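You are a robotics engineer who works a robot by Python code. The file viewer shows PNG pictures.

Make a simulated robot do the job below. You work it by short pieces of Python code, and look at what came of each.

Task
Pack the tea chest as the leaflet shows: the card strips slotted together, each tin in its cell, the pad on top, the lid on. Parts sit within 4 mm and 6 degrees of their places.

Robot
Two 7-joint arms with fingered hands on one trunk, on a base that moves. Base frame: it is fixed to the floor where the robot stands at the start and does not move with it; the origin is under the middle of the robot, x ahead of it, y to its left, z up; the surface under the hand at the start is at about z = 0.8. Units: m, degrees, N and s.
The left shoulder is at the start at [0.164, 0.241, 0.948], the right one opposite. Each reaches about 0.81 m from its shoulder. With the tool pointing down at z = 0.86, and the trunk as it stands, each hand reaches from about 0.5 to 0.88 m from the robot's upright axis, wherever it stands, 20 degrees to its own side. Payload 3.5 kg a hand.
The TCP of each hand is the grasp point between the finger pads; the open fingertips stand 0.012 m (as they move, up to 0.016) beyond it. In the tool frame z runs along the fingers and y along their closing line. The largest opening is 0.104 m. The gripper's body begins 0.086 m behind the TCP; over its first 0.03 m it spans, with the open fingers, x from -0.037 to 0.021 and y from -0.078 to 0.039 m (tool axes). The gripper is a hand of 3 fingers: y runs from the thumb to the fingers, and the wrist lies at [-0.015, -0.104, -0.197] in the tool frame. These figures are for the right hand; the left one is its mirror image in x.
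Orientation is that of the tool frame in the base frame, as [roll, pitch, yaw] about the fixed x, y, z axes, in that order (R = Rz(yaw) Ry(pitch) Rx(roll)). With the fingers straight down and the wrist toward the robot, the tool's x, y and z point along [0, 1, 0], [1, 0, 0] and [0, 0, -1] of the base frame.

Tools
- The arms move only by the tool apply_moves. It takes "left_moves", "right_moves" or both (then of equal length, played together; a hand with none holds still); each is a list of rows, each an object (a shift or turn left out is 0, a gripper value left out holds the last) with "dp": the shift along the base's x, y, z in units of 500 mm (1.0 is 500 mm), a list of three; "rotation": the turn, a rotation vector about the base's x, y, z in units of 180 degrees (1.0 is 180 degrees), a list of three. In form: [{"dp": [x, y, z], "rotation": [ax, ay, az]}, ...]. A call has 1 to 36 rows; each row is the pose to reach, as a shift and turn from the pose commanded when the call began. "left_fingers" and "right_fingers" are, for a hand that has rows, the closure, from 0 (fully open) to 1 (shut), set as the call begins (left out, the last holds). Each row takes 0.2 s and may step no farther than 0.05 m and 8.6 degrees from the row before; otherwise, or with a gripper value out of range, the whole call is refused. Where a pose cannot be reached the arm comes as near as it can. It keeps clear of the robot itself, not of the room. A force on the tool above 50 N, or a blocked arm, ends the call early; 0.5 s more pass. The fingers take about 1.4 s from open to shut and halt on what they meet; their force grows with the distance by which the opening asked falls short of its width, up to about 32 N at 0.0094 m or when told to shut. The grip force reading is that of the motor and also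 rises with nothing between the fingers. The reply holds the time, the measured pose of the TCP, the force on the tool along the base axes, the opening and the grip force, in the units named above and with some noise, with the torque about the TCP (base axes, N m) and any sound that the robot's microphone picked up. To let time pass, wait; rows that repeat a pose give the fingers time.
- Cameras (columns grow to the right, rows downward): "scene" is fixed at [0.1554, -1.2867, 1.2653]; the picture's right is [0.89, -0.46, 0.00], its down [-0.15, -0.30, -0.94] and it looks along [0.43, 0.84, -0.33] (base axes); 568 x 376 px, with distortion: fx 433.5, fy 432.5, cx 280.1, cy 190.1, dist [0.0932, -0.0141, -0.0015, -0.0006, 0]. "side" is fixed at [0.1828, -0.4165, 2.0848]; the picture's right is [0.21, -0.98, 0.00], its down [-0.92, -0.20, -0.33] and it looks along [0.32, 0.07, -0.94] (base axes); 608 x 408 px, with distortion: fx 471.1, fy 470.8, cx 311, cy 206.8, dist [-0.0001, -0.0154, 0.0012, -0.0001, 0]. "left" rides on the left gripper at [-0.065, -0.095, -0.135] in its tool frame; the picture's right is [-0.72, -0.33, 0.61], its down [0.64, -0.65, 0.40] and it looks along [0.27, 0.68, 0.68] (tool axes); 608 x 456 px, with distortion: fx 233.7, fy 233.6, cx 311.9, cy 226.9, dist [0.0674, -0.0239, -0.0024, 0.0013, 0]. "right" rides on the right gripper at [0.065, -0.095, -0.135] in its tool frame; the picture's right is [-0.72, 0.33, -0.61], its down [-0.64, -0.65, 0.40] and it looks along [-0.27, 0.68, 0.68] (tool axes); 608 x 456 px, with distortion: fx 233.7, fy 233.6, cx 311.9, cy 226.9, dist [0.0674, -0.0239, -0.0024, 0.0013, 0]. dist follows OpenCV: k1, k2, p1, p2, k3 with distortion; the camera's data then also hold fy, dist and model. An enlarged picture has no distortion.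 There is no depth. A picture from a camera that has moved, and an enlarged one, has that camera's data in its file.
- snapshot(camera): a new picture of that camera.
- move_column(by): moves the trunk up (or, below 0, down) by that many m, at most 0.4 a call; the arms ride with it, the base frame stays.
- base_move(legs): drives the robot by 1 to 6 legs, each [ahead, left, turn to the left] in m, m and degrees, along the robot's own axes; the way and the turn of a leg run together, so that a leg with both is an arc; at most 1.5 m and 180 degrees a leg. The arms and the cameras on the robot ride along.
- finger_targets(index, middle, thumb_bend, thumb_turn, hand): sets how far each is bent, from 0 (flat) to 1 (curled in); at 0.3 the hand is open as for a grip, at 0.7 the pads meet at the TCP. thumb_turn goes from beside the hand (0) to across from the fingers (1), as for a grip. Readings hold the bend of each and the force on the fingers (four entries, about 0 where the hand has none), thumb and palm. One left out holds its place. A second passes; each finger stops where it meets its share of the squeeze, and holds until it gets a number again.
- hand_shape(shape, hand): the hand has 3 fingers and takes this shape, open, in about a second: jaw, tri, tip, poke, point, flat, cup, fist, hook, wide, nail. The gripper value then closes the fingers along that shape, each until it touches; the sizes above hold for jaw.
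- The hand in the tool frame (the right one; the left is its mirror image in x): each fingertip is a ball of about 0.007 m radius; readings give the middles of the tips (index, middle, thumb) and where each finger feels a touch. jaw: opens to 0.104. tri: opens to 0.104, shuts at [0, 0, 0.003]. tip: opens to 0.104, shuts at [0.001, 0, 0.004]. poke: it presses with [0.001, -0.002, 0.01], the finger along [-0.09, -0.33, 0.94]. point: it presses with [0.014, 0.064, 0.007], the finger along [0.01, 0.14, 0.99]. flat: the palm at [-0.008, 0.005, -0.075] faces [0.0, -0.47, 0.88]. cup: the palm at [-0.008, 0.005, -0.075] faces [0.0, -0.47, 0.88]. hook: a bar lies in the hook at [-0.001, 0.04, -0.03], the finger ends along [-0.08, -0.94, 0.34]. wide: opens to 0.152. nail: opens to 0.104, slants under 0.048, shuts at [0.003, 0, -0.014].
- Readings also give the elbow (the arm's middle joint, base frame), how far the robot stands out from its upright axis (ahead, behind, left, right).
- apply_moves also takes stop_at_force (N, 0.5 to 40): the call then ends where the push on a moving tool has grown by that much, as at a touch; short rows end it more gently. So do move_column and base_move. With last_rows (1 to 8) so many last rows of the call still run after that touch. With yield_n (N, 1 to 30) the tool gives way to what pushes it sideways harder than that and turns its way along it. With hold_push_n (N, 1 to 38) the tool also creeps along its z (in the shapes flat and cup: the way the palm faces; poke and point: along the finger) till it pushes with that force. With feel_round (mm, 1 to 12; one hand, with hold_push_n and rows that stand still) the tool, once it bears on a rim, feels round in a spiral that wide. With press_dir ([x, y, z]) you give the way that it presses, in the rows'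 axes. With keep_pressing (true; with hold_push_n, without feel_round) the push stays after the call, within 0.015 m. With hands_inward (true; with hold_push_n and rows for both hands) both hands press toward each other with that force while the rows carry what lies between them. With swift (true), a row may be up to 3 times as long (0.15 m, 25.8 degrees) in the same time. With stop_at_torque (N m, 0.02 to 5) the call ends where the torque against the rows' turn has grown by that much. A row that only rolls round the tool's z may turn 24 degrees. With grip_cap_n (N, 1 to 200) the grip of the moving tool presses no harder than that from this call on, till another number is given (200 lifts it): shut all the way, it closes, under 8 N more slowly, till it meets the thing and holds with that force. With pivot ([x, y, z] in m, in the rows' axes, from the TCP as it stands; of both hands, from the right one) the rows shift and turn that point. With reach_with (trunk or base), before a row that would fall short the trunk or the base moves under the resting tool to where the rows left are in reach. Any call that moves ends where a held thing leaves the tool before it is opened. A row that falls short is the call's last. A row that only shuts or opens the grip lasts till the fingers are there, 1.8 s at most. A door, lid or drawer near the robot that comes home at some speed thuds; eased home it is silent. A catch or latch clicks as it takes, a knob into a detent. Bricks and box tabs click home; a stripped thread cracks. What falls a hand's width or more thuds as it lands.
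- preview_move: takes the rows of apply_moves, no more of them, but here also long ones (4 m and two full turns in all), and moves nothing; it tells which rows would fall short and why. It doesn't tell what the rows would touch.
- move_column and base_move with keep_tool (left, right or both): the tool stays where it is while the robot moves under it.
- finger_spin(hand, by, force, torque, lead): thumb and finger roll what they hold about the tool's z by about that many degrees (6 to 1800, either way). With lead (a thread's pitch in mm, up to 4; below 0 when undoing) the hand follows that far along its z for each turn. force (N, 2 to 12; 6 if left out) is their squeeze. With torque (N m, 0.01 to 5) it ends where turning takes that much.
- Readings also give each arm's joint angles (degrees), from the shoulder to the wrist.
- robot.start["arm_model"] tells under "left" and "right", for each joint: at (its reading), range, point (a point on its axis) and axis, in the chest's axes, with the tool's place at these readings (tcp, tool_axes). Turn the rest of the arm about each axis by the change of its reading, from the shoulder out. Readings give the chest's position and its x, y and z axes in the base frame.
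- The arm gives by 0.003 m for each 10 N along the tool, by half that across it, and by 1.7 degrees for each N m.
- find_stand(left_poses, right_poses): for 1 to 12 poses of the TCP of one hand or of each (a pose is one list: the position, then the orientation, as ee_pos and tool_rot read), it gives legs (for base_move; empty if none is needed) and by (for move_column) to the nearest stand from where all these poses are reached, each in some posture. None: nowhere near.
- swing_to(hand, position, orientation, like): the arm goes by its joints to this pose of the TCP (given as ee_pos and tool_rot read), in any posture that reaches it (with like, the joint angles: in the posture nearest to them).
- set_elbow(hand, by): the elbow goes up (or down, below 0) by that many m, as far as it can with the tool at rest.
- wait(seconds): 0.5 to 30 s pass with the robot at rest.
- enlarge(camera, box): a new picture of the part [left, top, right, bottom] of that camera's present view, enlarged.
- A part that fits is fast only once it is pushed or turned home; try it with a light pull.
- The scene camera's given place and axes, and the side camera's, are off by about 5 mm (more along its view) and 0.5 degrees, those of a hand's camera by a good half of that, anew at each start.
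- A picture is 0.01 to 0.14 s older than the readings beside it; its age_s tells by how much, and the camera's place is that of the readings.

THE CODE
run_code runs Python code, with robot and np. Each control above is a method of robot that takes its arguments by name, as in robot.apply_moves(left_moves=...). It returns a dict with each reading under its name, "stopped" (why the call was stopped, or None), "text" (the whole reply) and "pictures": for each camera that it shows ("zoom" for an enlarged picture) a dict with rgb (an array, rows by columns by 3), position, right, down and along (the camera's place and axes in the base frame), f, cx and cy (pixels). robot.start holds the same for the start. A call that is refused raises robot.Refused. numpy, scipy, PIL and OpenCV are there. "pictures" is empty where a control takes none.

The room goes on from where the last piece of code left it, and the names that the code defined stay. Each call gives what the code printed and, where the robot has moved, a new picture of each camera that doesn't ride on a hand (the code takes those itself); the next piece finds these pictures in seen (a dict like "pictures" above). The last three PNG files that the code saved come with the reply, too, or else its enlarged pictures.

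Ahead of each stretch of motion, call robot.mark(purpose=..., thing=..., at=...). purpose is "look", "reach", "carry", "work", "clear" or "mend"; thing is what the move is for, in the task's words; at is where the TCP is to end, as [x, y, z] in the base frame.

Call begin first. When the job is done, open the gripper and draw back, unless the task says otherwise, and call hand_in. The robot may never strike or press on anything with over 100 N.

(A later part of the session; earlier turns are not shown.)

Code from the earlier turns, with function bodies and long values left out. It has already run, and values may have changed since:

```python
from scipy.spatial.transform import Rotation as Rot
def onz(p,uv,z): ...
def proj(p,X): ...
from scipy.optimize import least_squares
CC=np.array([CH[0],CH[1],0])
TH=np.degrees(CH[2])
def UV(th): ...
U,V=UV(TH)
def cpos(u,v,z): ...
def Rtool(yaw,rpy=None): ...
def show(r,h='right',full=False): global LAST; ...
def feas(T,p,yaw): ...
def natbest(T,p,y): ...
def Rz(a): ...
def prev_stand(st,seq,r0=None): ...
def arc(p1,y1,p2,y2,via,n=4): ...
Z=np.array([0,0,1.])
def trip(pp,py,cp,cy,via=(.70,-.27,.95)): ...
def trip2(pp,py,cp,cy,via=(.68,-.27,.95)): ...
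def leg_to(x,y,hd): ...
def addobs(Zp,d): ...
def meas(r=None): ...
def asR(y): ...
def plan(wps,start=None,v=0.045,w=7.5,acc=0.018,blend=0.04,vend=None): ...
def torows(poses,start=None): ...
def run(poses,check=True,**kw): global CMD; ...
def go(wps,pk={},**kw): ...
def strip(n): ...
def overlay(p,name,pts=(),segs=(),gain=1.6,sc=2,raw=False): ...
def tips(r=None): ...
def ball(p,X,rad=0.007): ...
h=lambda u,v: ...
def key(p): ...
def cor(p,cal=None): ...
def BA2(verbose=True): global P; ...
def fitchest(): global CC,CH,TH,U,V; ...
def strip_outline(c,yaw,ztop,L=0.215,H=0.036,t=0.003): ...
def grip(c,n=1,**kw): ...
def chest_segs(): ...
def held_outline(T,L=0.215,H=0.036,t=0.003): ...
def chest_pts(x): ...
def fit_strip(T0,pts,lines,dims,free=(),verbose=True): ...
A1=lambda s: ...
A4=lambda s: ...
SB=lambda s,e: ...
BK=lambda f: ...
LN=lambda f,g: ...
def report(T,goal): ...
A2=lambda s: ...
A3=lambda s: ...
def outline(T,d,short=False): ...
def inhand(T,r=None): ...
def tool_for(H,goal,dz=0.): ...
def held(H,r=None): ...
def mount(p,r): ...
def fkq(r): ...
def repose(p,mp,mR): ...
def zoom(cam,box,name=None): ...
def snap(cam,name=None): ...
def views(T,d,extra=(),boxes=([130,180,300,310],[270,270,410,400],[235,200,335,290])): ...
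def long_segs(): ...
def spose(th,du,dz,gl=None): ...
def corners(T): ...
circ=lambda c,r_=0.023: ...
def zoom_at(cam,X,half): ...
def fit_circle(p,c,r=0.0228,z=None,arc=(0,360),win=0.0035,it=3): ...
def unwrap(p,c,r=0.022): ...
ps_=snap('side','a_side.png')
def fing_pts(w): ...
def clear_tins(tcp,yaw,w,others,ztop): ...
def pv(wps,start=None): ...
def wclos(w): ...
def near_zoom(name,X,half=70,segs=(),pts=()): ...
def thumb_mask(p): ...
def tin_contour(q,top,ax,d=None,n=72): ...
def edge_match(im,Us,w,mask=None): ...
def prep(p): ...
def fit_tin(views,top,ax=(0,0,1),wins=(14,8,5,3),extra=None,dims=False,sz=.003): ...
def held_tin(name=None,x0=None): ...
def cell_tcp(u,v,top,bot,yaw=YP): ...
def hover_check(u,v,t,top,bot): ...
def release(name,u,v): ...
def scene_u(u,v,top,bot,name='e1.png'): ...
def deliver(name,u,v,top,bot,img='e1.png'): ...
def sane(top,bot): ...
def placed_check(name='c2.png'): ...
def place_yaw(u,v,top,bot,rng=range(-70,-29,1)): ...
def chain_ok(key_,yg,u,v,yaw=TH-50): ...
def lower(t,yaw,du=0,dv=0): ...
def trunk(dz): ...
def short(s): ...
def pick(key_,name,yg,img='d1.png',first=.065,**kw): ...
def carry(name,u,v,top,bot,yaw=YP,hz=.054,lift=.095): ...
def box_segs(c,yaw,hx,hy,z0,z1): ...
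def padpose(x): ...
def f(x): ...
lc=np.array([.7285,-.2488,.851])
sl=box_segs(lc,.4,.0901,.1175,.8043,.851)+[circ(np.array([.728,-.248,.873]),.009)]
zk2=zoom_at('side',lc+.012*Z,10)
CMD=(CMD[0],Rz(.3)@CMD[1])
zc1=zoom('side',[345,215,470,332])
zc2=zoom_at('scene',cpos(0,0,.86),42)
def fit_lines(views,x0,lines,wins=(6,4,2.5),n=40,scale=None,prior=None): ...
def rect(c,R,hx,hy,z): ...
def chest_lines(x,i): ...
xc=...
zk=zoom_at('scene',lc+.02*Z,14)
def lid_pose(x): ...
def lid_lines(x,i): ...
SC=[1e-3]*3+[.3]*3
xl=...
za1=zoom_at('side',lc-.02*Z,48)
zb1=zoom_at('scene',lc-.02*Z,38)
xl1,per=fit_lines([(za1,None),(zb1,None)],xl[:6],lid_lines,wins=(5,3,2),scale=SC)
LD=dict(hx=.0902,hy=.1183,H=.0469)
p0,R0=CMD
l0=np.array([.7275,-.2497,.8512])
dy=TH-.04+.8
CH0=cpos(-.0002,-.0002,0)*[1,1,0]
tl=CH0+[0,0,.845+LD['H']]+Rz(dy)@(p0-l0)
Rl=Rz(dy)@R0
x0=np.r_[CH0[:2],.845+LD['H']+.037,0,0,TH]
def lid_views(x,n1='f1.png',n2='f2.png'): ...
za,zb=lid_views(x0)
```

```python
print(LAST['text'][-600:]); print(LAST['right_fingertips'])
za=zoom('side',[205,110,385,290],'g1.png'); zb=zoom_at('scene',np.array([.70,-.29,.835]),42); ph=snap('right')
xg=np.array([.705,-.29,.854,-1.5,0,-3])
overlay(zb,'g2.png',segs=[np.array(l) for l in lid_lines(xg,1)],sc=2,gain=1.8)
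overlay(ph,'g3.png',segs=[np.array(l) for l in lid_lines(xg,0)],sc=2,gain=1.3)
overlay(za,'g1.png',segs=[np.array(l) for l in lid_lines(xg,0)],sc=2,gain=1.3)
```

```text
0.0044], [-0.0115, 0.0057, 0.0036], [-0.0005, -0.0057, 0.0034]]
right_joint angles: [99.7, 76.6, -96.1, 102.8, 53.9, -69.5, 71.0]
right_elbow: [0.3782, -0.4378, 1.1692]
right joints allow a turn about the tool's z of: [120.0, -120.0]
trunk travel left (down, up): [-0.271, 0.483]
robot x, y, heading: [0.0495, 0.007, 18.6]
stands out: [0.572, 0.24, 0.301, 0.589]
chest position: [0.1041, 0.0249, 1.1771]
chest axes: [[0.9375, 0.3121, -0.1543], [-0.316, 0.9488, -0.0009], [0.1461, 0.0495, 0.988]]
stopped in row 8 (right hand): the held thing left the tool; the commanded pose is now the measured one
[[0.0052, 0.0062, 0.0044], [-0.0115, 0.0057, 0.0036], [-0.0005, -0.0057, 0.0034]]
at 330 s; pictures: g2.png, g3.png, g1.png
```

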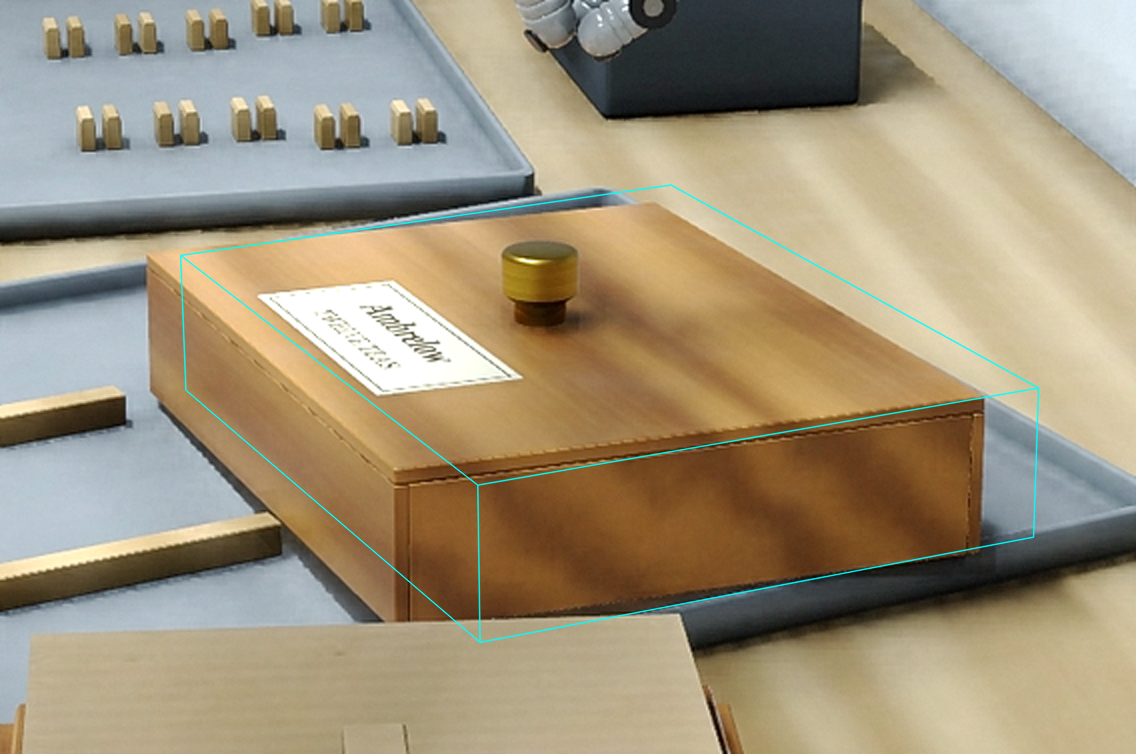

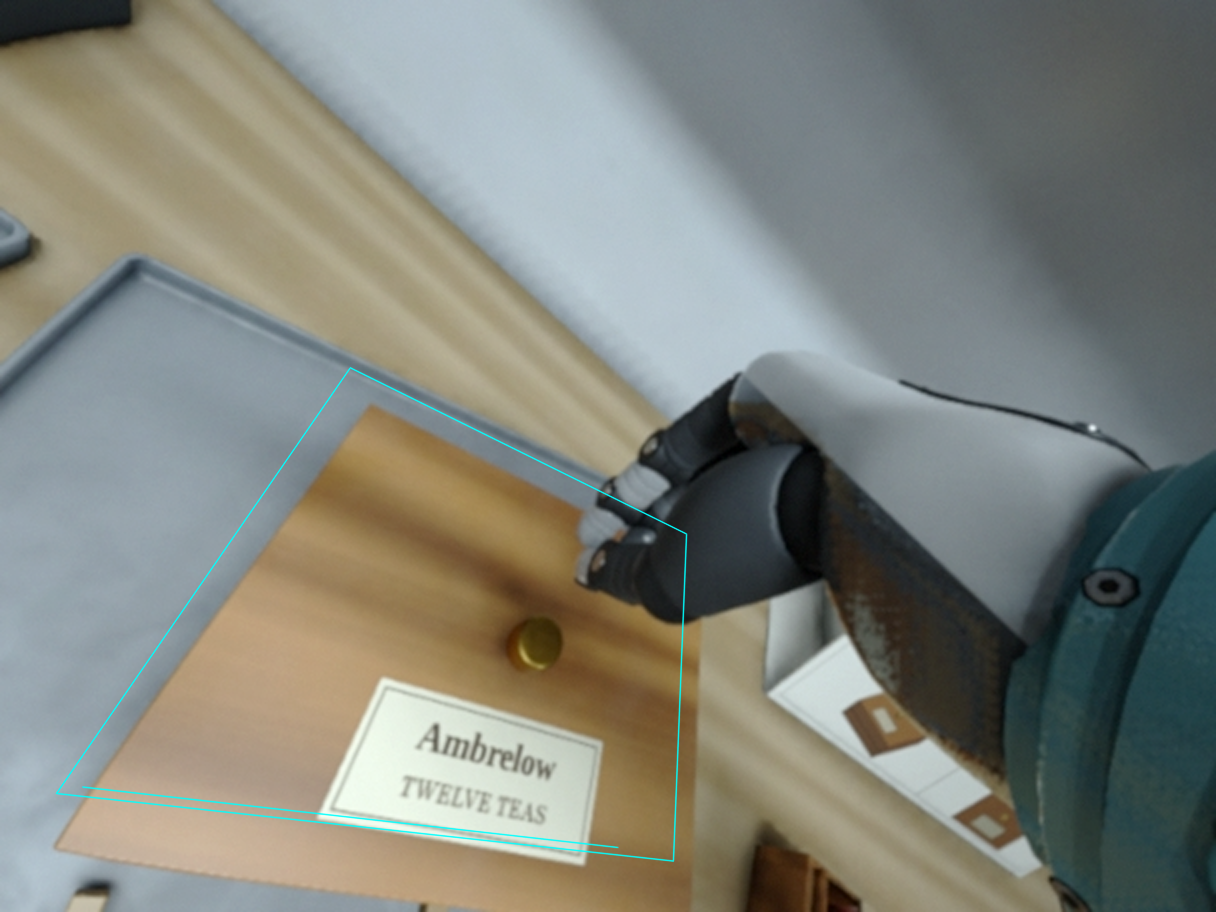

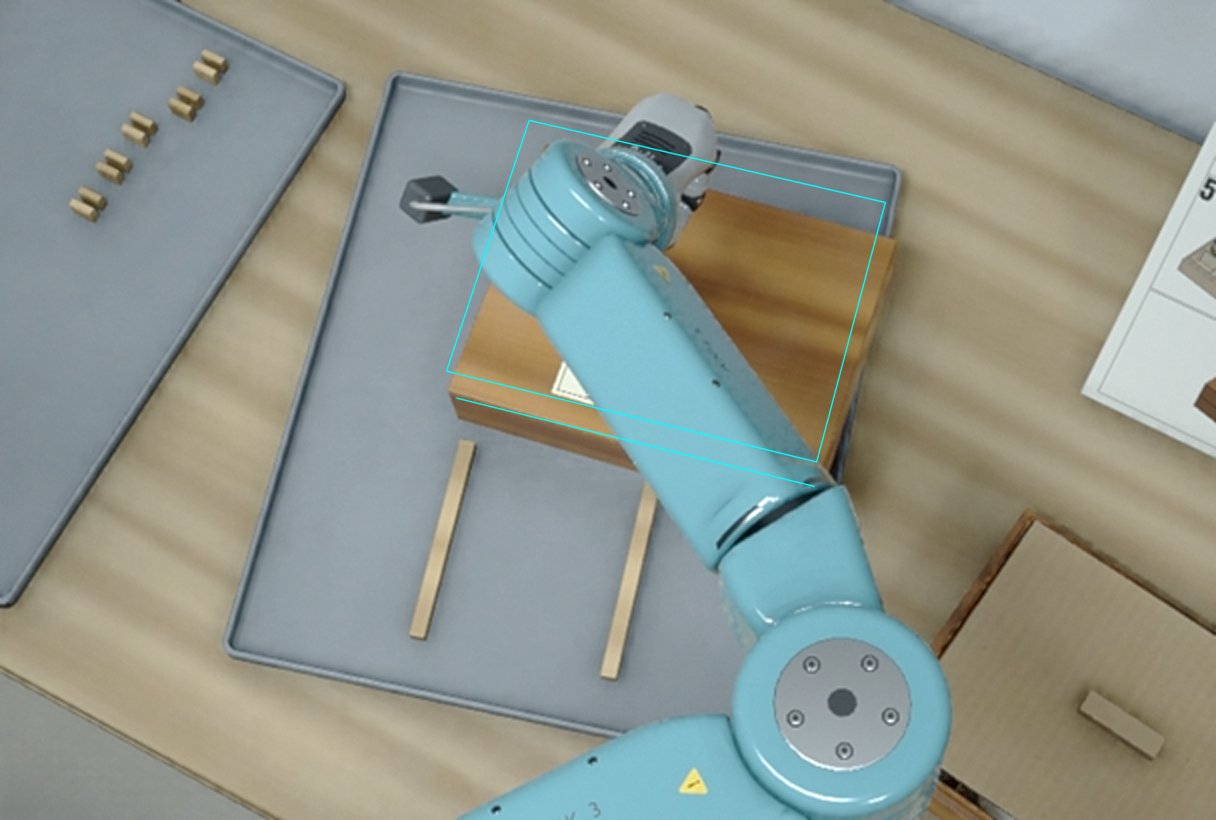

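```python
def fit_corners(obs,x0,prior=None):
    def f(x):
        c,R=lid_pose(x); return np.concatenate([(proj(q,c+R@np.array([i*LD['hx'],j*LD['hy'],-k*LD['H']]))[0]-np.array(h(*px)))*w for q,(i,j,k),px,w in obs]+([prior(x)] if prior else []))
    s=least_squares(f,x0,x_scale=SC); print(np.round(s.x,4),np.round(s.fun,1)); return s.x
qa,qb,qh=cor(za),cor(zb),cor(ph)
obs=[(qb,(-1,1,0),(147,256),1),(qb,(1,1,0),(655,203),1),(qb,(1,-1,0),(984,398),1),(qb,(-1,-1,0),(396,471),1),(qb,(-1,1,1),(151,393),1),(qb,(1,-1,1),(980,548),1),
     (qa,(-1,1,0),(449,390),1),(qa,(1,-1,0),(895,239),1),(qa,(-1,1,1),(458,417),1),(qh,(1,1,0),(372,405),.3),(qh,(-1,1,0),(55,846),.15)]
xg=fit_corners(obs,xg); c,R=lid_pose(xg); kn=c+R@[0,0,.022]; print('knob top',kn)
zk=zoom_at('scene',kn-.005*Z,10); ks=[np.array([kn+R@np.array([.012*np.cos(t),.012*np.sin(t),z]) for t in np.linspace(0,2*np.pi,40)]) for z in (-.002,-.0135)]
overlay(zk,'f3.png',segs=ks,sc=1.5,gain=1.8); zh=near_zoom('f4.png',kn,half=40,segs=ks)
```

```text
[ 0.6848 -0.298   0.8586 -3.1764  1.0851 -6.1978] [-0.1 -0.  -0.1 -0.1  1.1 -1.  -0.5  0.  -0.1  0.2  0.5  1.1 -1.5 -0.1  1.2  0.3 -0.4  0.5 -0.7 -0.6 -1.1  0.3]
knob top [ 0.6853 -0.2968  0.8806]
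at 330 s; pictures: f3.png, f4.png
```

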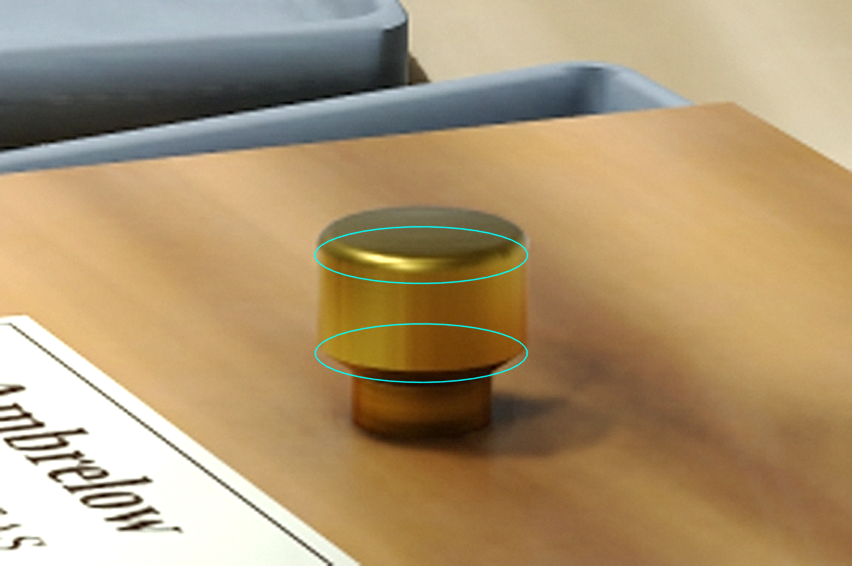

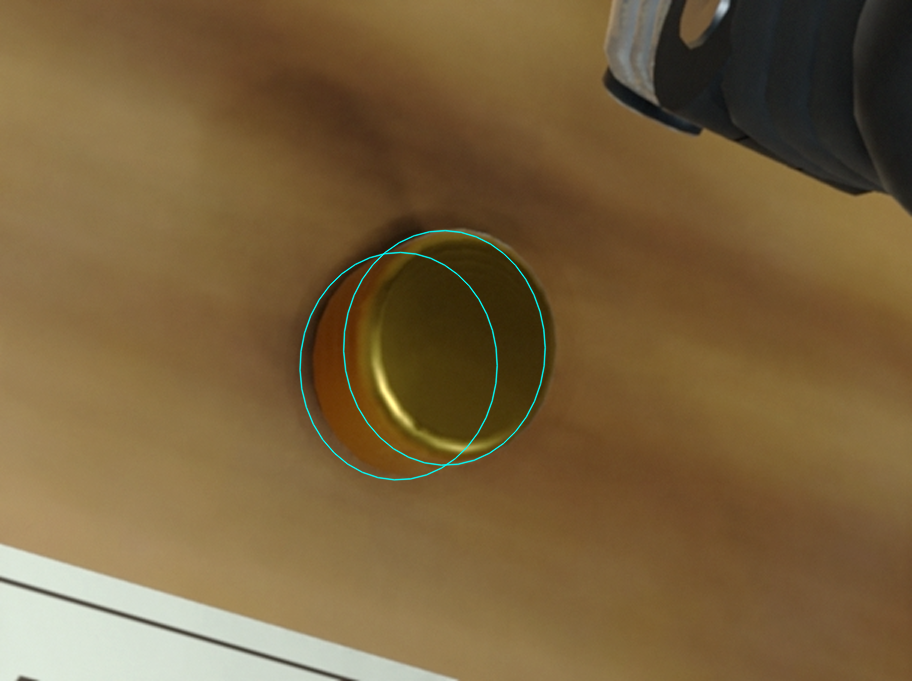

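```python
c,R=lid_pose(xg); kn=c+R@[0,0,.0232]; REL=-14
Rk=R@Rtool(REL); KX=np.array([-.0005,-.0005,-.0082])   # knob top in the tool frame
gk=kn-Rk@KX; CMD=meas()
robot.mark(purpose='mend',thing='lid',at=[float(x) for x in gk])
r=go([(gk-Rk[:,2]*.045,Rk,.02),(gk-Rk[:,2]*.020,Rk)],pk=dict(acc=.006,vend=.003),right_fingers=wclos(.044))
def knob_in_hand(k0,name='f4.png',half=45):
    mp,mR=meas(); ax=-mR[:,2]; top=mp+mR@k0
    q=snap('right'); u0,v0=proj(cor(q),top-.006*ax)[0]; z=zoom('right',[u0-half*4/3,v0-half,u0+half*4/3,v0+half])
    ks=[np.array([top+mR@np.array([rr*np.cos(t),rr*np.sin(t),zz]) for t in np.linspace(0,2*np.pi,40)]) for rr,zz in ((.012,.002),(.012,.0135),(.0098,0))]
    overlay(z,name,segs=ks,sc=1.5,gain=1.5); return z,ks
mp,mR=meas(); k0=mR.T@(kn-mp); print(np.round(k0*1000,1))
zh,ks=knob_in_hand(k0)
zk=zoom_at('scene',kn+.005*Z,13); overlay(zk,'f3.png',segs=ks+[circ(p_,.007) for p_ in mp+np.array(r['right_fingertips'])@mR.T],sc=1.5,gain=1.8)
```

```text
t 332.2 stop: None | pos [0.6844, -0.2962, 0.8935] rot [-179.9, 3.2, 70.3] F [0.2, -0.2, 0.7] w 0.0427 gf 0.0 q [93, 77, -99, 104, 47, -68, 77]
   err mm [-1.9 -0.3 -0. ] deg [ 0.07 -0.22  0.5 ] rows 7 | ["right joints allow a turn about the tool's z of: [130.0, -130.0]"]
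[ 0.4  1.1 11.7]
at 332 s; pictures: scene, side, f4.png, f3.png
```

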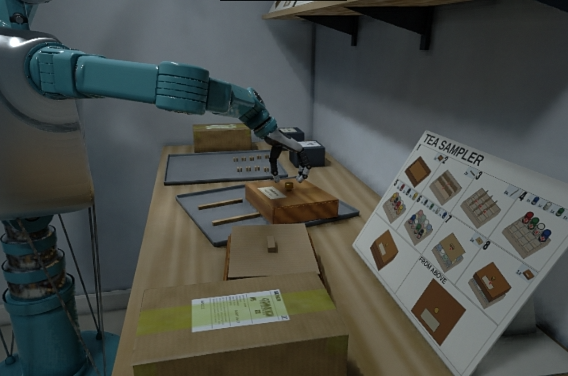

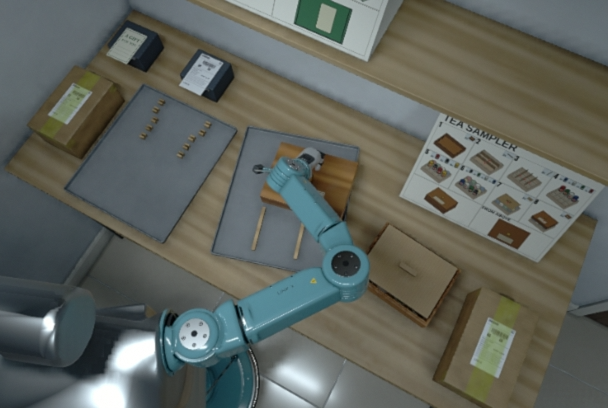

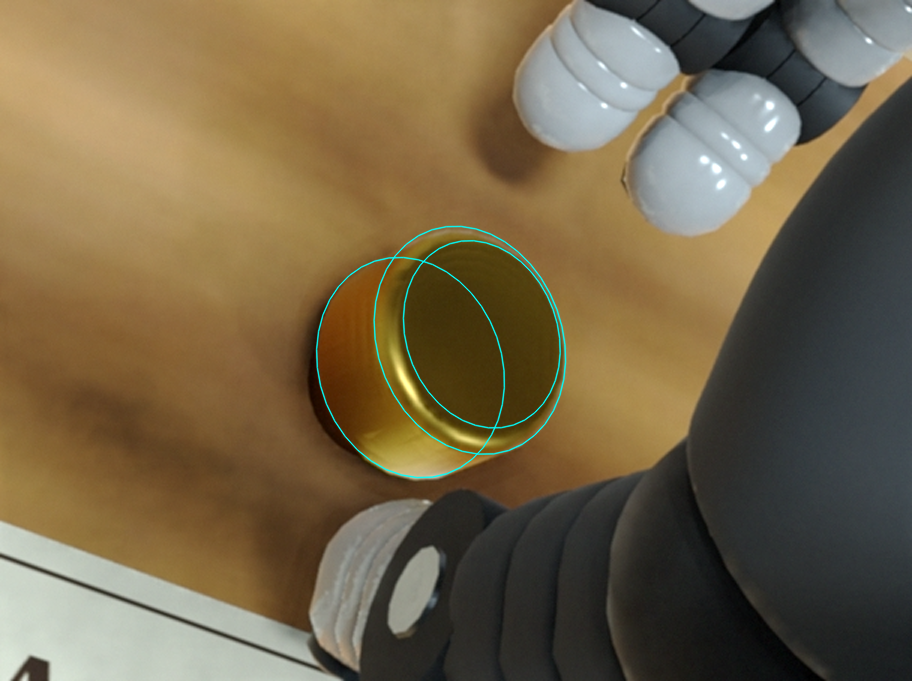

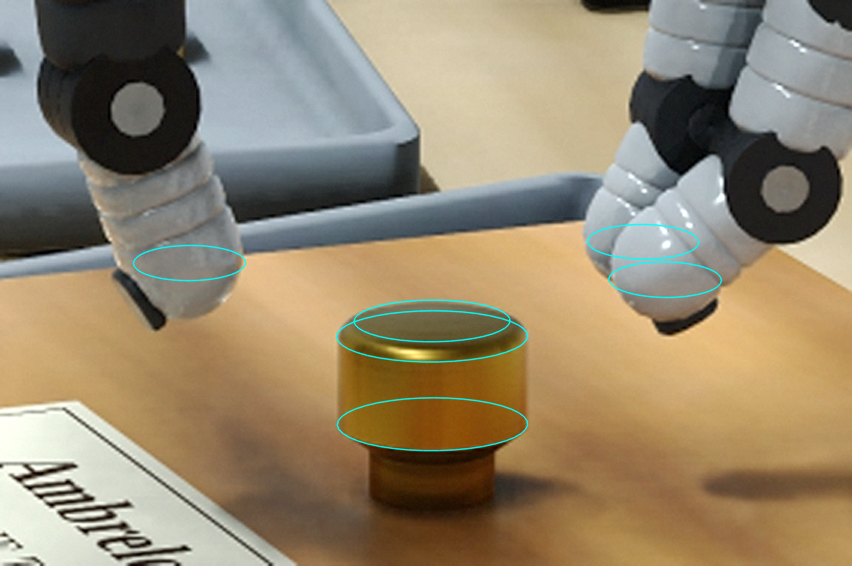

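```python
p0,R0=CMD
r=go([(p0+R0@np.array([.0009,.0004,.0203]),R0)],pk=dict(acc=.006),stop_at_force=3)
k0=np.array([-.0005,.0007,-.0084]); zh0,ks=knob_in_hand(k0,'f1.png')
r=grip(1.0,n=3,grip_cap_n=28)
print([l for l in r['text'].split('\n') if l.startswith('right_') and ('touch' in l or 'bend' in l or 'torque' in l or 'mean' in l)])
zh1,ks=knob_in_hand(k0)
zk1=zoom_at('scene',kn+.005*Z,13); overlay(zk1,'f3.png',segs=ks,sc=1.5,gain=1.8)
```

```text
t 333.6 stop: None | pos [0.6837, -0.2962, 0.8733] rot [-179.9, 3.2, 70.3] F [-0.2, -0.4, -0.7] w 0.0427 gf 0.0 q [90, 76, -100, 103, 45, -65, 80]
   err mm [-2.8  0.   0.1] deg [ 0.07 -0.22  0.5 ] rows 4 | ["right joints allow a turn about the tool's z of: [120.0, -130.0]"]
t 335.3 stop: None | pos [0.6826, -0.2957, 0.8734] rot [-179.9, 3.2, 70.3] F [-0.7, 0.3, 0.0] w 0.0148 gf 19.6 q [90, 76, -100, 103, 45, -65, 80]
   tips [[0.0059, 0.0143, 0.0033], [-0.0113, 0.0139, 0.0039], [-0.0003, -0.0157, 0.0025]] ff [12.3, 5.8, 0.1, 0.0, 17.4, 0.1]
['right_mean force: [0.26, 0.04, -0.01]', 'right_torque: [0.03, -0.03, 0.0]', 'right_bend: [0.64, 0.65, 0.64, 1.0]', 'right_touch: [[0.0041, 0.0108, 0.0056], [-0.0088, 0.0089, 0.0041], [-0.0012, -0.0111, 0.0033]]']
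at 335 s; pictures: scene, side, f1.png, f4.png, f3.png
```

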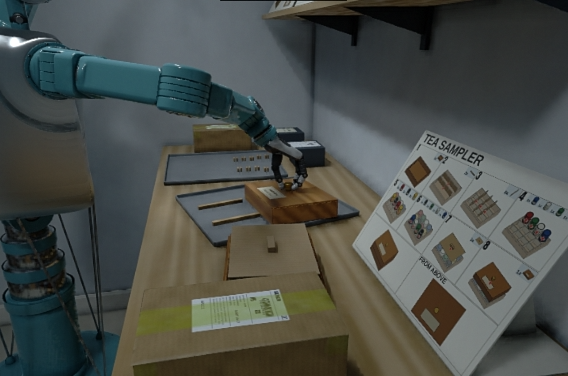

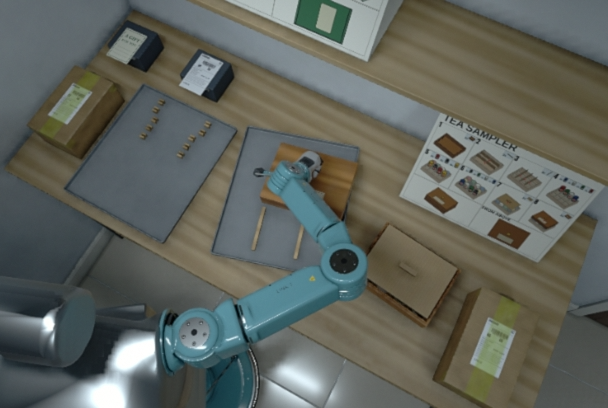

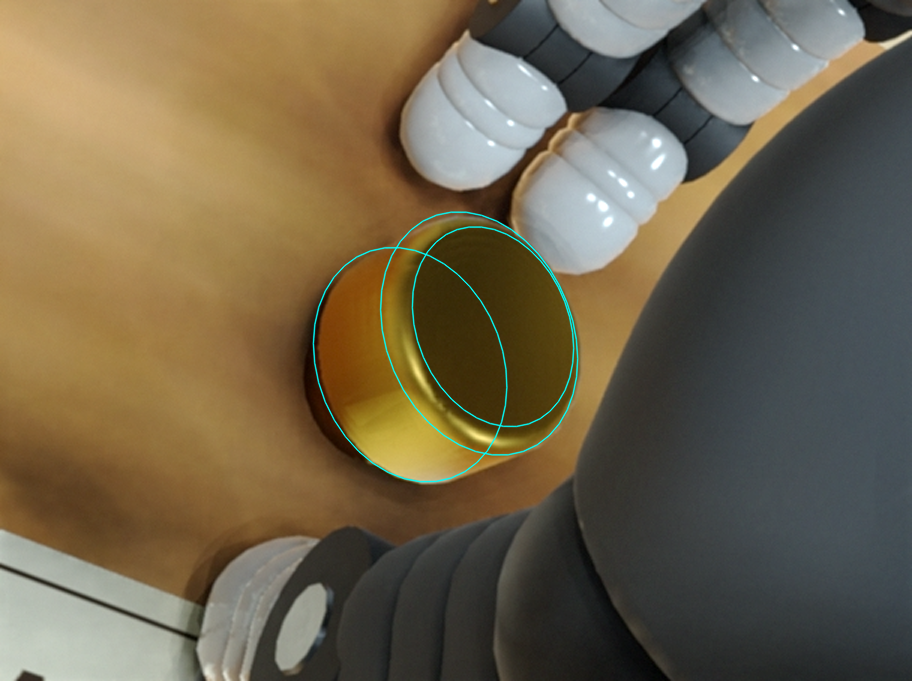

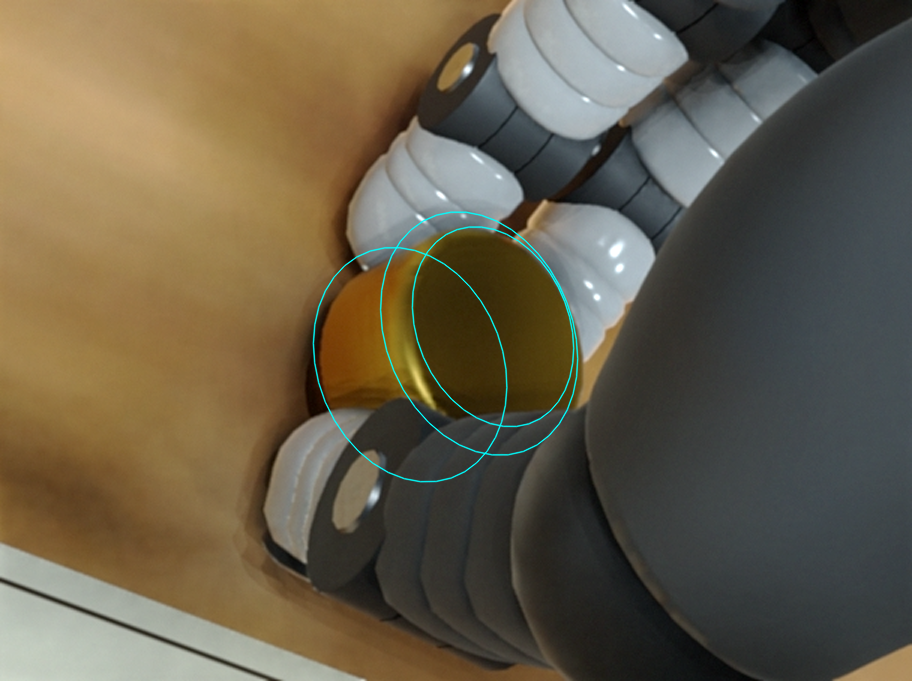

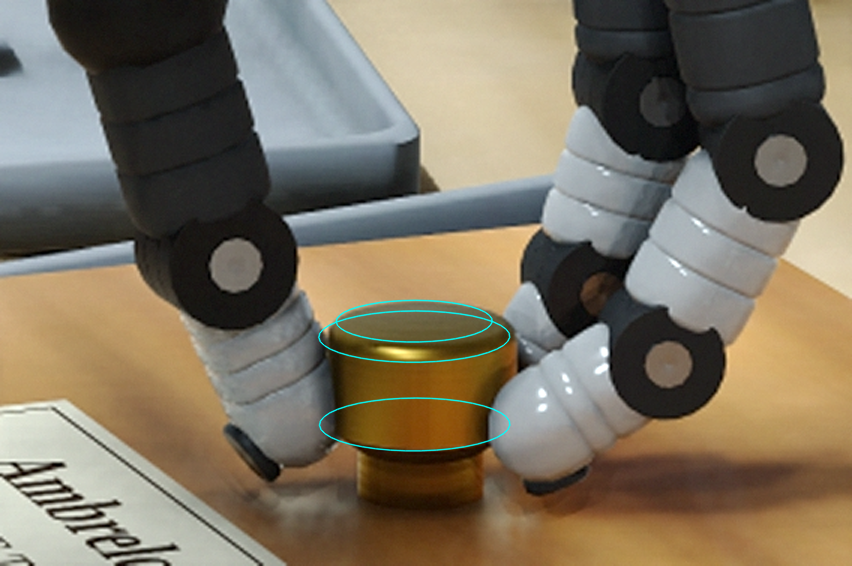

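```python
p0,R0=CMD; k0=np.array([-.0012,-.0007,-.0084])
Rlev=Rz(xg[5])@Rtool(REL)
def info(r): print('   ',r['right_fingertips'],r['right_finger forces'],[l[6:] for l in r['text'].split('\n') if l.startswith('right_') and ('touch' in l or 'torque' in l or 'mean' in l)])
r=go([(p0+.007*Z,R0,.004),(p0+.016*Z,Rlev)],pk=dict(acc=.003,vend=.002)); info(r)
zh2,ks=knob_in_hand(k0,'f1.png')
r=robot.wait(1.5); show(r); info(r)
zh3,ks=knob_in_hand(k0,'f4.png')
zk2=zoom_at('scene',kn+.016*Z,13); overlay(zk2,'f3.png',segs=ks,sc=1.5,gain=1.8)
```

```text
t 337.0 stop: stopped in row 6 (right hand): the held thing left the tool; the commanded pose is now the measured one | pos [0.6843, -0.2972, 0.8901] rot [179.8, 0.2, 69.9] F [-0.2, -0.5, 0.2] w 0.0 gf 14.9 q [91, 78, -98, 104, 47, -64, 79]
   err mm [-2.2 -1.   0.9] deg [-0.26 -0.12  0.1 ] rows 6 | ["right joints allow a turn about the tool's z of: [130.0, -130.0]", 'stopped in row 6 (right hand): the held thing left the tool; the commanded pose is now the measured one']
    [[0.0062, 0.0073, 0.0034], [-0.0112, 0.0074, 0.0041], [0.0, -0.0075, 0.0028]] [0.1, 0.0, 0.1, 0.1, 0.0, 0.0] ['torque: [-0.01, 0.0, -0.04]']
Traceback (most recent call last):
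  File "code133", line 7, in <module>
    r=robot.wait(1.5); show(r); info(r)
TypeError: Robot.__getattr__.<locals>.call() takes 0 positional arguments but 1 was given
at 337 s; pictures: scene, side, f1.png
```

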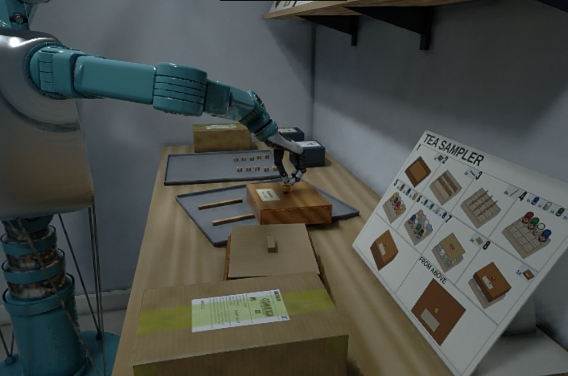

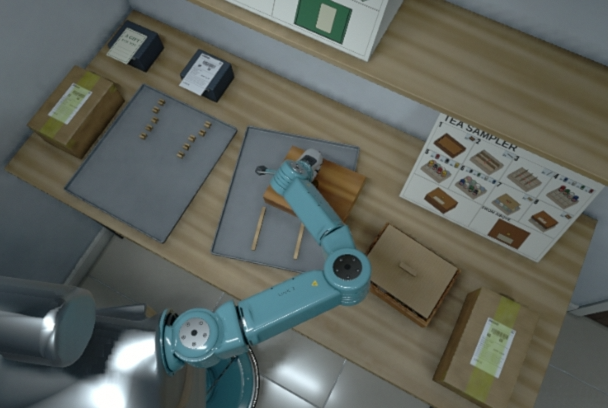

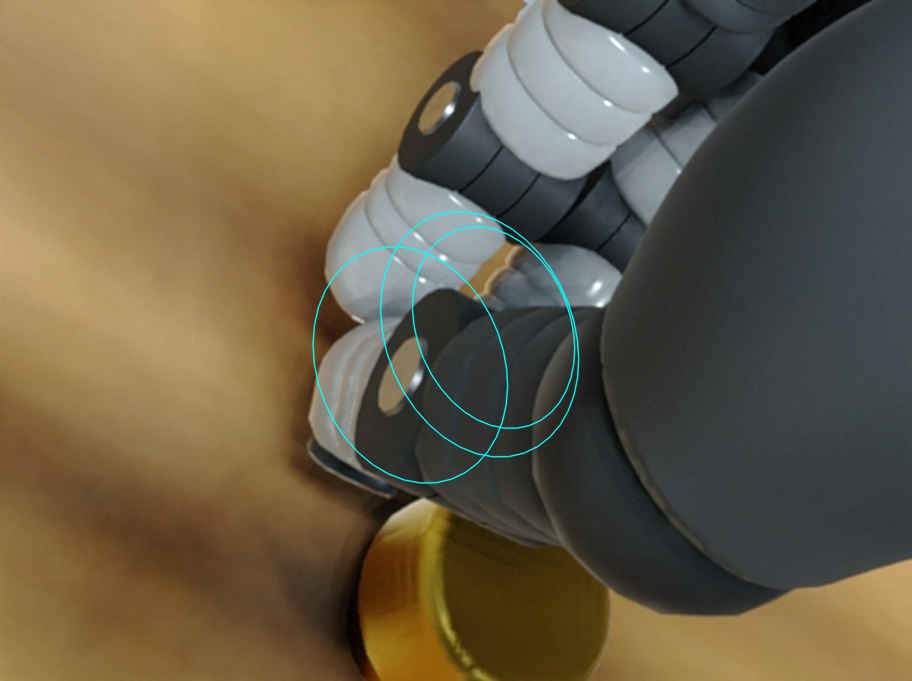

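```python
za=zoom('side',[225,120,405,300]); zb=zoom_at('scene',np.array([.675,-.31,.835]),42); ph=snap('right')
xg2=np.array([.668,-.315,.8586,-3,1,-18])
overlay(zb,'g2.png',segs=[np.array(l) for l in lid_lines(xg2,1)],sc=2,gain=1.8)
overlay(ph,'g3.png',segs=[np.array(l) for l in lid_lines(xg2,0)],sc=2,gain=1.3)
overlay(za,'g1.png',segs=[np.array(l) for l in lid_lines(xg2,0)],sc=2,gain=1.3)
print(r['text'][r['text'].find('right_ee_pos'):])
```

```text
right_ee_pos: [0.6843, -0.2972, 0.8901]
right_tool_rot: [179.8, 0.2, 69.9]
right_ft_force: [-0.2, -0.5, 0.2]
right_torque: [-0.01, 0.0, -0.04]
right_grip_width: 0.0
right_finger_force: 14.9
right_shape: jaw
right_bend: [0.7, 0.7, 0.7, 1.0]
right_finger forces: [0.1, 0.0, 0.1, 0.1, 0.0, 0.0]
right_fingertips: [[0.0062, 0.0073, 0.0034], [-0.0112, 0.0074, 0.0041], [0.0, -0.0075, 0.0028]]
right_joint angles: [91.4, 78.3, -98.0, 104.5, 46.9, -64.0, 78.9]
right_elbow: [0.3716, -0.4473, 1.1577]
right joints allow a turn about the tool's z of: [130.0, -130.0]
trunk travel left (down, up): [-0.271, 0.483]
robot x, y, heading: [0.0494, 0.0069, 18.6]
stands out: [0.549, 0.24, 0.3, 0.593]
chest position: [0.1025, 0.0231, 1.1763]
chest axes: [[0.9378, 0.3122, -0.1519], [-0.3159, 0.9488, 0.0], [0.1441, 0.048, 0.9884]]
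stopped in row 6 (right hand): the held thing left the tool; the commanded pose is now the measured one
at 337 s; pictures: g2.png, g3.png, g1.png
```

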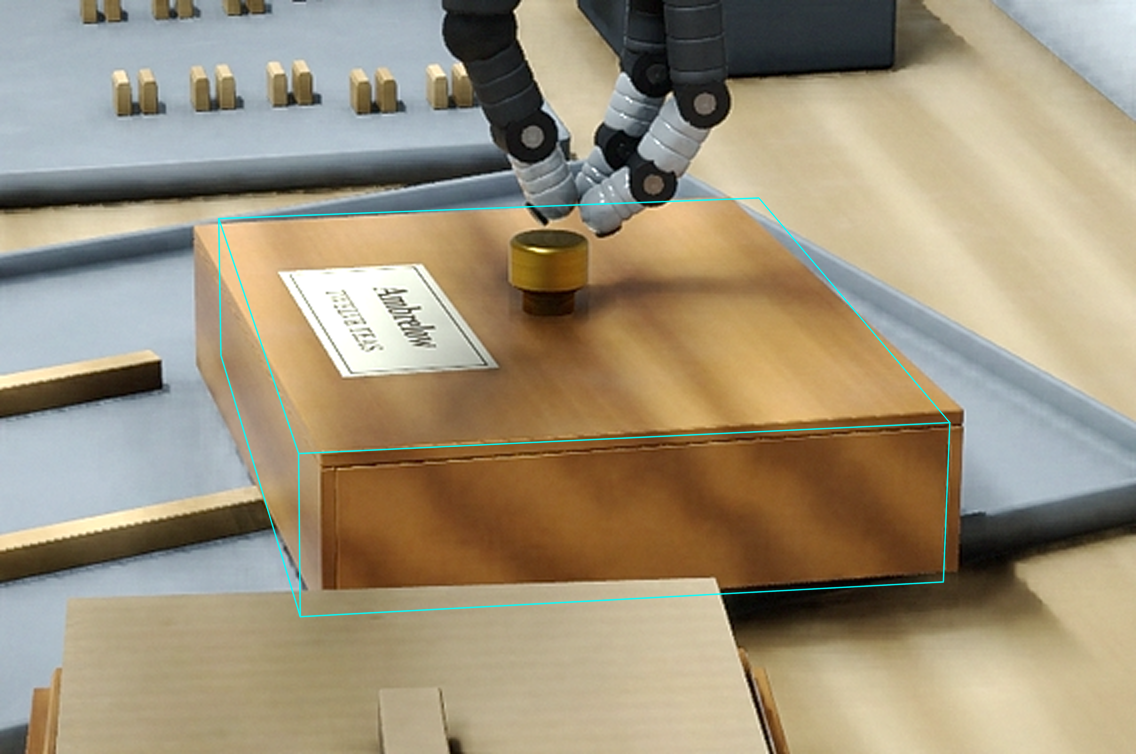

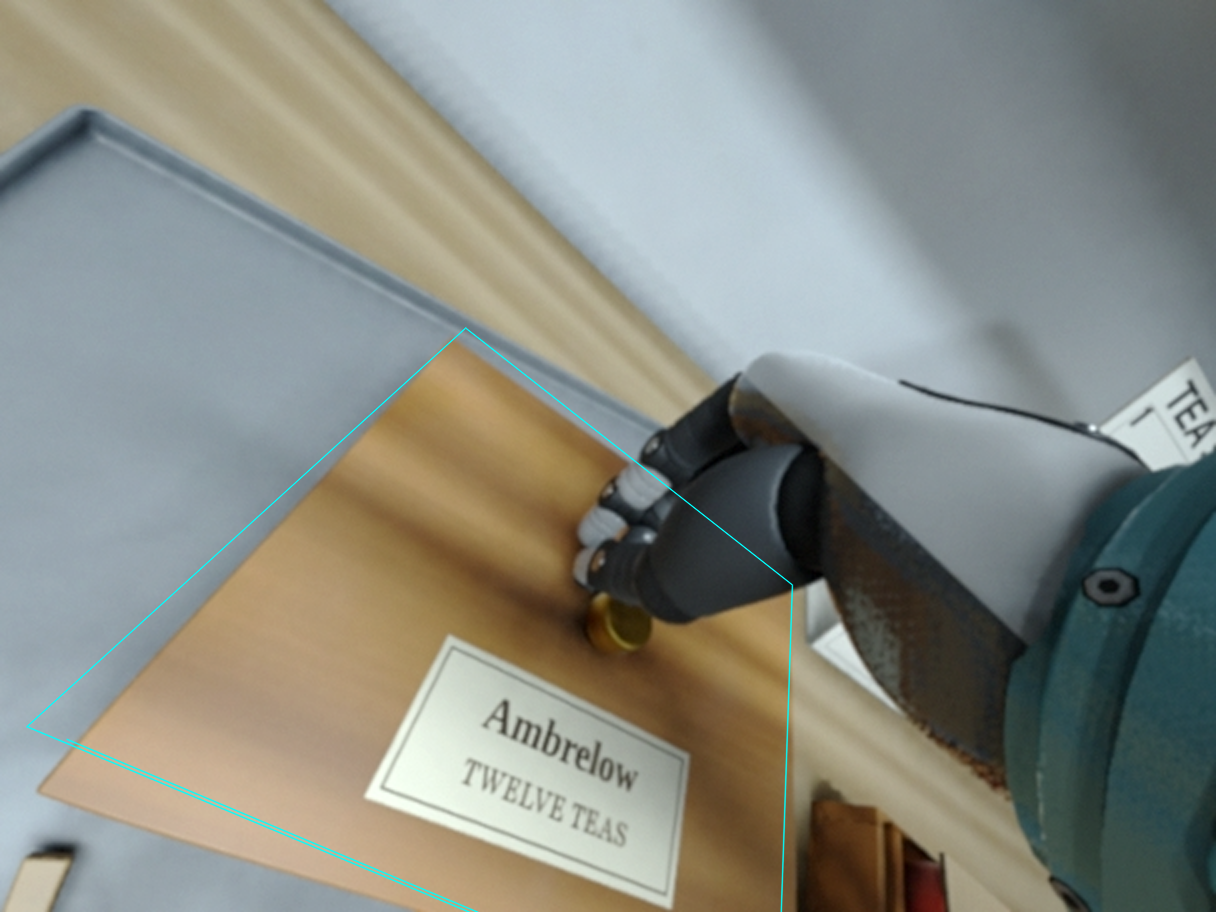

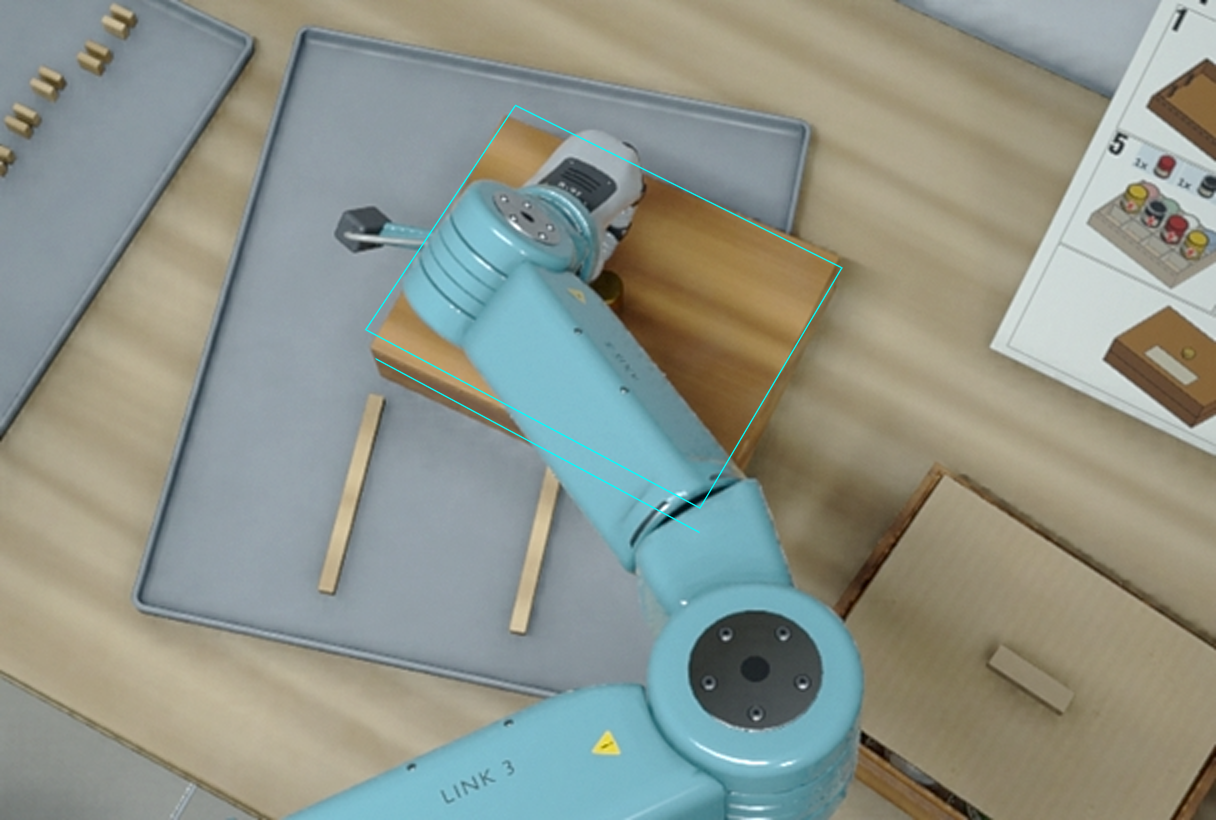

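```python
qa,qb,qh=cor(za),cor(zb),cor(ph)
obs=[(qb,(-1,1,0),(194,226),1),(qb,(1,-1,0),(963,410),1),(qb,(-1,-1,0),(321,455),1),(qb,(-1,1,1),(197,364),1),(qb,(1,-1,1),(959,572),1),
     (qa,(-1,1,0),(371,346),1),(qa,(1,-1,0),(839,262),1),(qa,(1,1,0),(508,115),1),(qa,(-1,1,1),(381,375),1),(qh,(1,1,0),(455,338),.3),(qh,(-1,1,0),(39,790),.15)]
xg2=fit_corners(obs,xg2); c,R=lid_pose(xg2); kn=c+R@[0,0,.0232]; mp,mR=meas(); print('knob top',kn,'in tool',np.round(mR.T@(kn-mp)*1000,1))
print({k:np.round(v,3).tolist() for k,v in rect(c,R,LD['hx'],LD['hy'],-LD['H']).items()})
print([k for k in robot.start.keys()]); print(robot.start['text'][:3000])
```

```text
[  0.6649  -0.318    0.8602  -3.4272   1.1158 -14.766 ] [ 0.2 -0.   0.5  0.8 -0.7 -0.   0.1  0.1 -0.5 -0.4 -0.3  0.4  2.  -1.5 -0.7 -0.3 -0.1  0.4 -0.2 -0.5 -0.7 -0.2]
knob top [ 0.6657 -0.3168  0.8833] in tool [-24.7 -10.8   6.8]
{(1, 1): [0.781, -0.229, 0.805], (1, -1): [0.72, -0.458, 0.819], (-1, 1): [0.606, -0.183, 0.808], (-1, -1): [0.546, -0.412, 0.822]}
['stopped', 'text', 'time_s', 'left_ee_pos', 'left_tool_rot', 'left_ft_force', 'left_torque', 'left_grip_width', 'left_finger_force', 'left_shape', 'left_bend', 'left_finger forces', 'left_fingertips', 'left_joint angles', 'left_elbow', 'right_ee_pos', 'right_tool_rot', 'right_ft_force', 'right_torque', 'right_grip_width', 'right_finger_force', 'right_shape', 'right_bend', 'right_finger forces', 'right_fingertips', 'right_joint angles', 'right_elbow', 'trunk travel left (down, up)', 'robot x, y, heading', 'stands out', 'chest position', 'chest axes', 'pictures', 'arm_model']
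time_s: 0.0
left_ee_pos: [0.5589, 0.0994, 1.2188]
left_tool_rot: [-180.0, 0.0, 90.0]
left_ft_force: [0.1, 1.0, 1.0]
left_torque: [0.01, 0.03, 0.01]
left_grip_width: 0.1037
left_finger_force: 0.1
left_shape: jaw
left_bend: [0.3, 0.3, 0.3, 0.97]
left_finger forces: [0.0, 0.1, 0.0, 0.0, 0.1, 0.1]
left_fingertips: [[-0.006, 0.0583, 0.0041], [0.0113, 0.059, 0.0039], [0.0001, -0.0593, 0.0025]]
left_joint angles: [165.2, 4.9, -69.0, 39.8, 82.1, -115.2, 35.8]
left_elbow: [0.3442, 0.2424, 1.1897]
right_ee_pos: [0.4418, -0.3553, 1.072]
right_tool_rot: [180.0, -0.1, 90.0]
right_ft_force: [-0.1, -0.8, 0.6]
right_torque: [0.01, -0.02, -0.01]
right_grip_width: 0.1037
right_finger_force: 0.1
right_shape: jaw
right_bend: [0.3, 0.3, 0.3, 0.97]
right_finger forces: [0.0, 0.2, 0.1, 0.0, 0.0, 0.0]
right_fingertips: [[0.0063, 0.0581, 0.0029], [-0.0114, 0.0591, 0.0039], [0.0004, -0.0586, 0.0023]]
right_joint angles: [159.2, 69.8, -70.2, 108.1, 102.2, -115.2, 41.4]
right_elbow: [0.2479, -0.5129, 1.0462]
trunk travel left (down, up): [-0.05, 0.704]
robot x, y, heading: [-0.0015, 0.0016, 0.1]
stands out: [0.635, 0.24, 0.315, 0.583]
chest position: [0.146, 0.0005, 0.9553]
chest axes: [[0.9141, 0.0, -0.4054], [0.0, 1.0, 0.0], [0.4054, 0.0, 0.9141]]
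at 337 s; pictures: none, as the robot has not moved
```

```python
PH=10.7
def grasp_for(c,R):
    Rt=R@Rot.from_euler('y',-PH,degrees=True).as_matrix()@Rtool(0)
    return c+R@np.array([-.0410,.001,.0042]),Rt
c,R=lid_pose(xg2); g2,R2=grasp_for(c,R); print(g2,np.round(R2,3))
LT=.845+LD['H']; tl,Rl=grasp_for(CH0+[0,0,LT],Rz(TH-.04))
CMD=meas(); p0,R0=CMD
_,Rlev=grasp_for(c,Rz(xg2[5]))
print(pv([(p0+.02*Z,R0),(g2+.04*Z,R2),(g2,R2),(g2+.085*Z,Rlev),((g2+tl)/2*[1,1,0]+[0,0,tl[2]+.06],Rz(-4)@Rlev),(tl+.06*Z,Rl),(tl,Rl),(tl+.07*Z,Rl)]).split('\n')[0])
```

```text
[ 0.6257 -0.3063  0.8651] [[ 0.254  0.956  0.146]
 [ 0.965 -0.241 -0.099]
 [-0.06   0.166 -0.984]]
every row is in reach
at 337 s; pictures: scene, side
```

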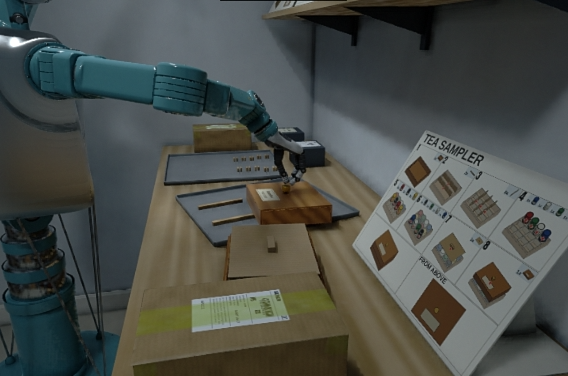

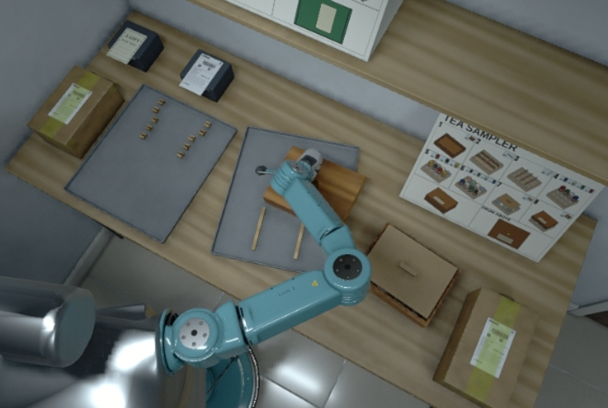

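```python
nl=R[:,2]
robot.mark(purpose='mend',thing='lid',at=[float(x) for x in g2])
r=go([(p0+.02*Z,R0,.012),(g2+.040*nl,R2)],pk=dict(acc=.006,vend=.004),right_fingers=0.0)
r=robot.hand_shape(shape='wide',hand='right'); show(r); info(r)
ph=snap('right'); ls=[np.array(l) for l in lid_lines(xg2,0)]
overlay(ph,'g3.png',segs=ls+[circ(kn-.002*Z,.012)],sc=2,gain=1.3)
```

```text
t 339.1 stop: None | pos [0.6278, -0.3053, 0.9061] rot [170.4, 3.2, 75.3] F [-0.2, -0.9, 0.1] w 0.0975 gf 0.0 q [88, 90, -99, 125, 29, -67, 86]
   err mm [ 0.8 -1.1  1.1] deg [ 0.22 -0.07  0.03] rows 8 | ["right joints allow a turn about the tool's z of: [100.0, -230.0]"]
t 340.1 stop: None | pos [0.628, -0.3053, 0.9061] rot [170.5, 3.2, 75.3] F [0.0, -0.6, -0.8] w 0.1514 gf 0.1 q [88, 90, -99, 125, 30, -67, 86]
    [[0.0058, 0.0802, -0.0139], [-0.0111, 0.0822, -0.013], [-0.0002, -0.0832, -0.0148]] [0.1, 0.0, 0.0, 0.1, 0.1, 0.0] ['torque: [-0.01, 0.04, -0.03]']
at 340 s; pictures: scene, side, g3.png
```

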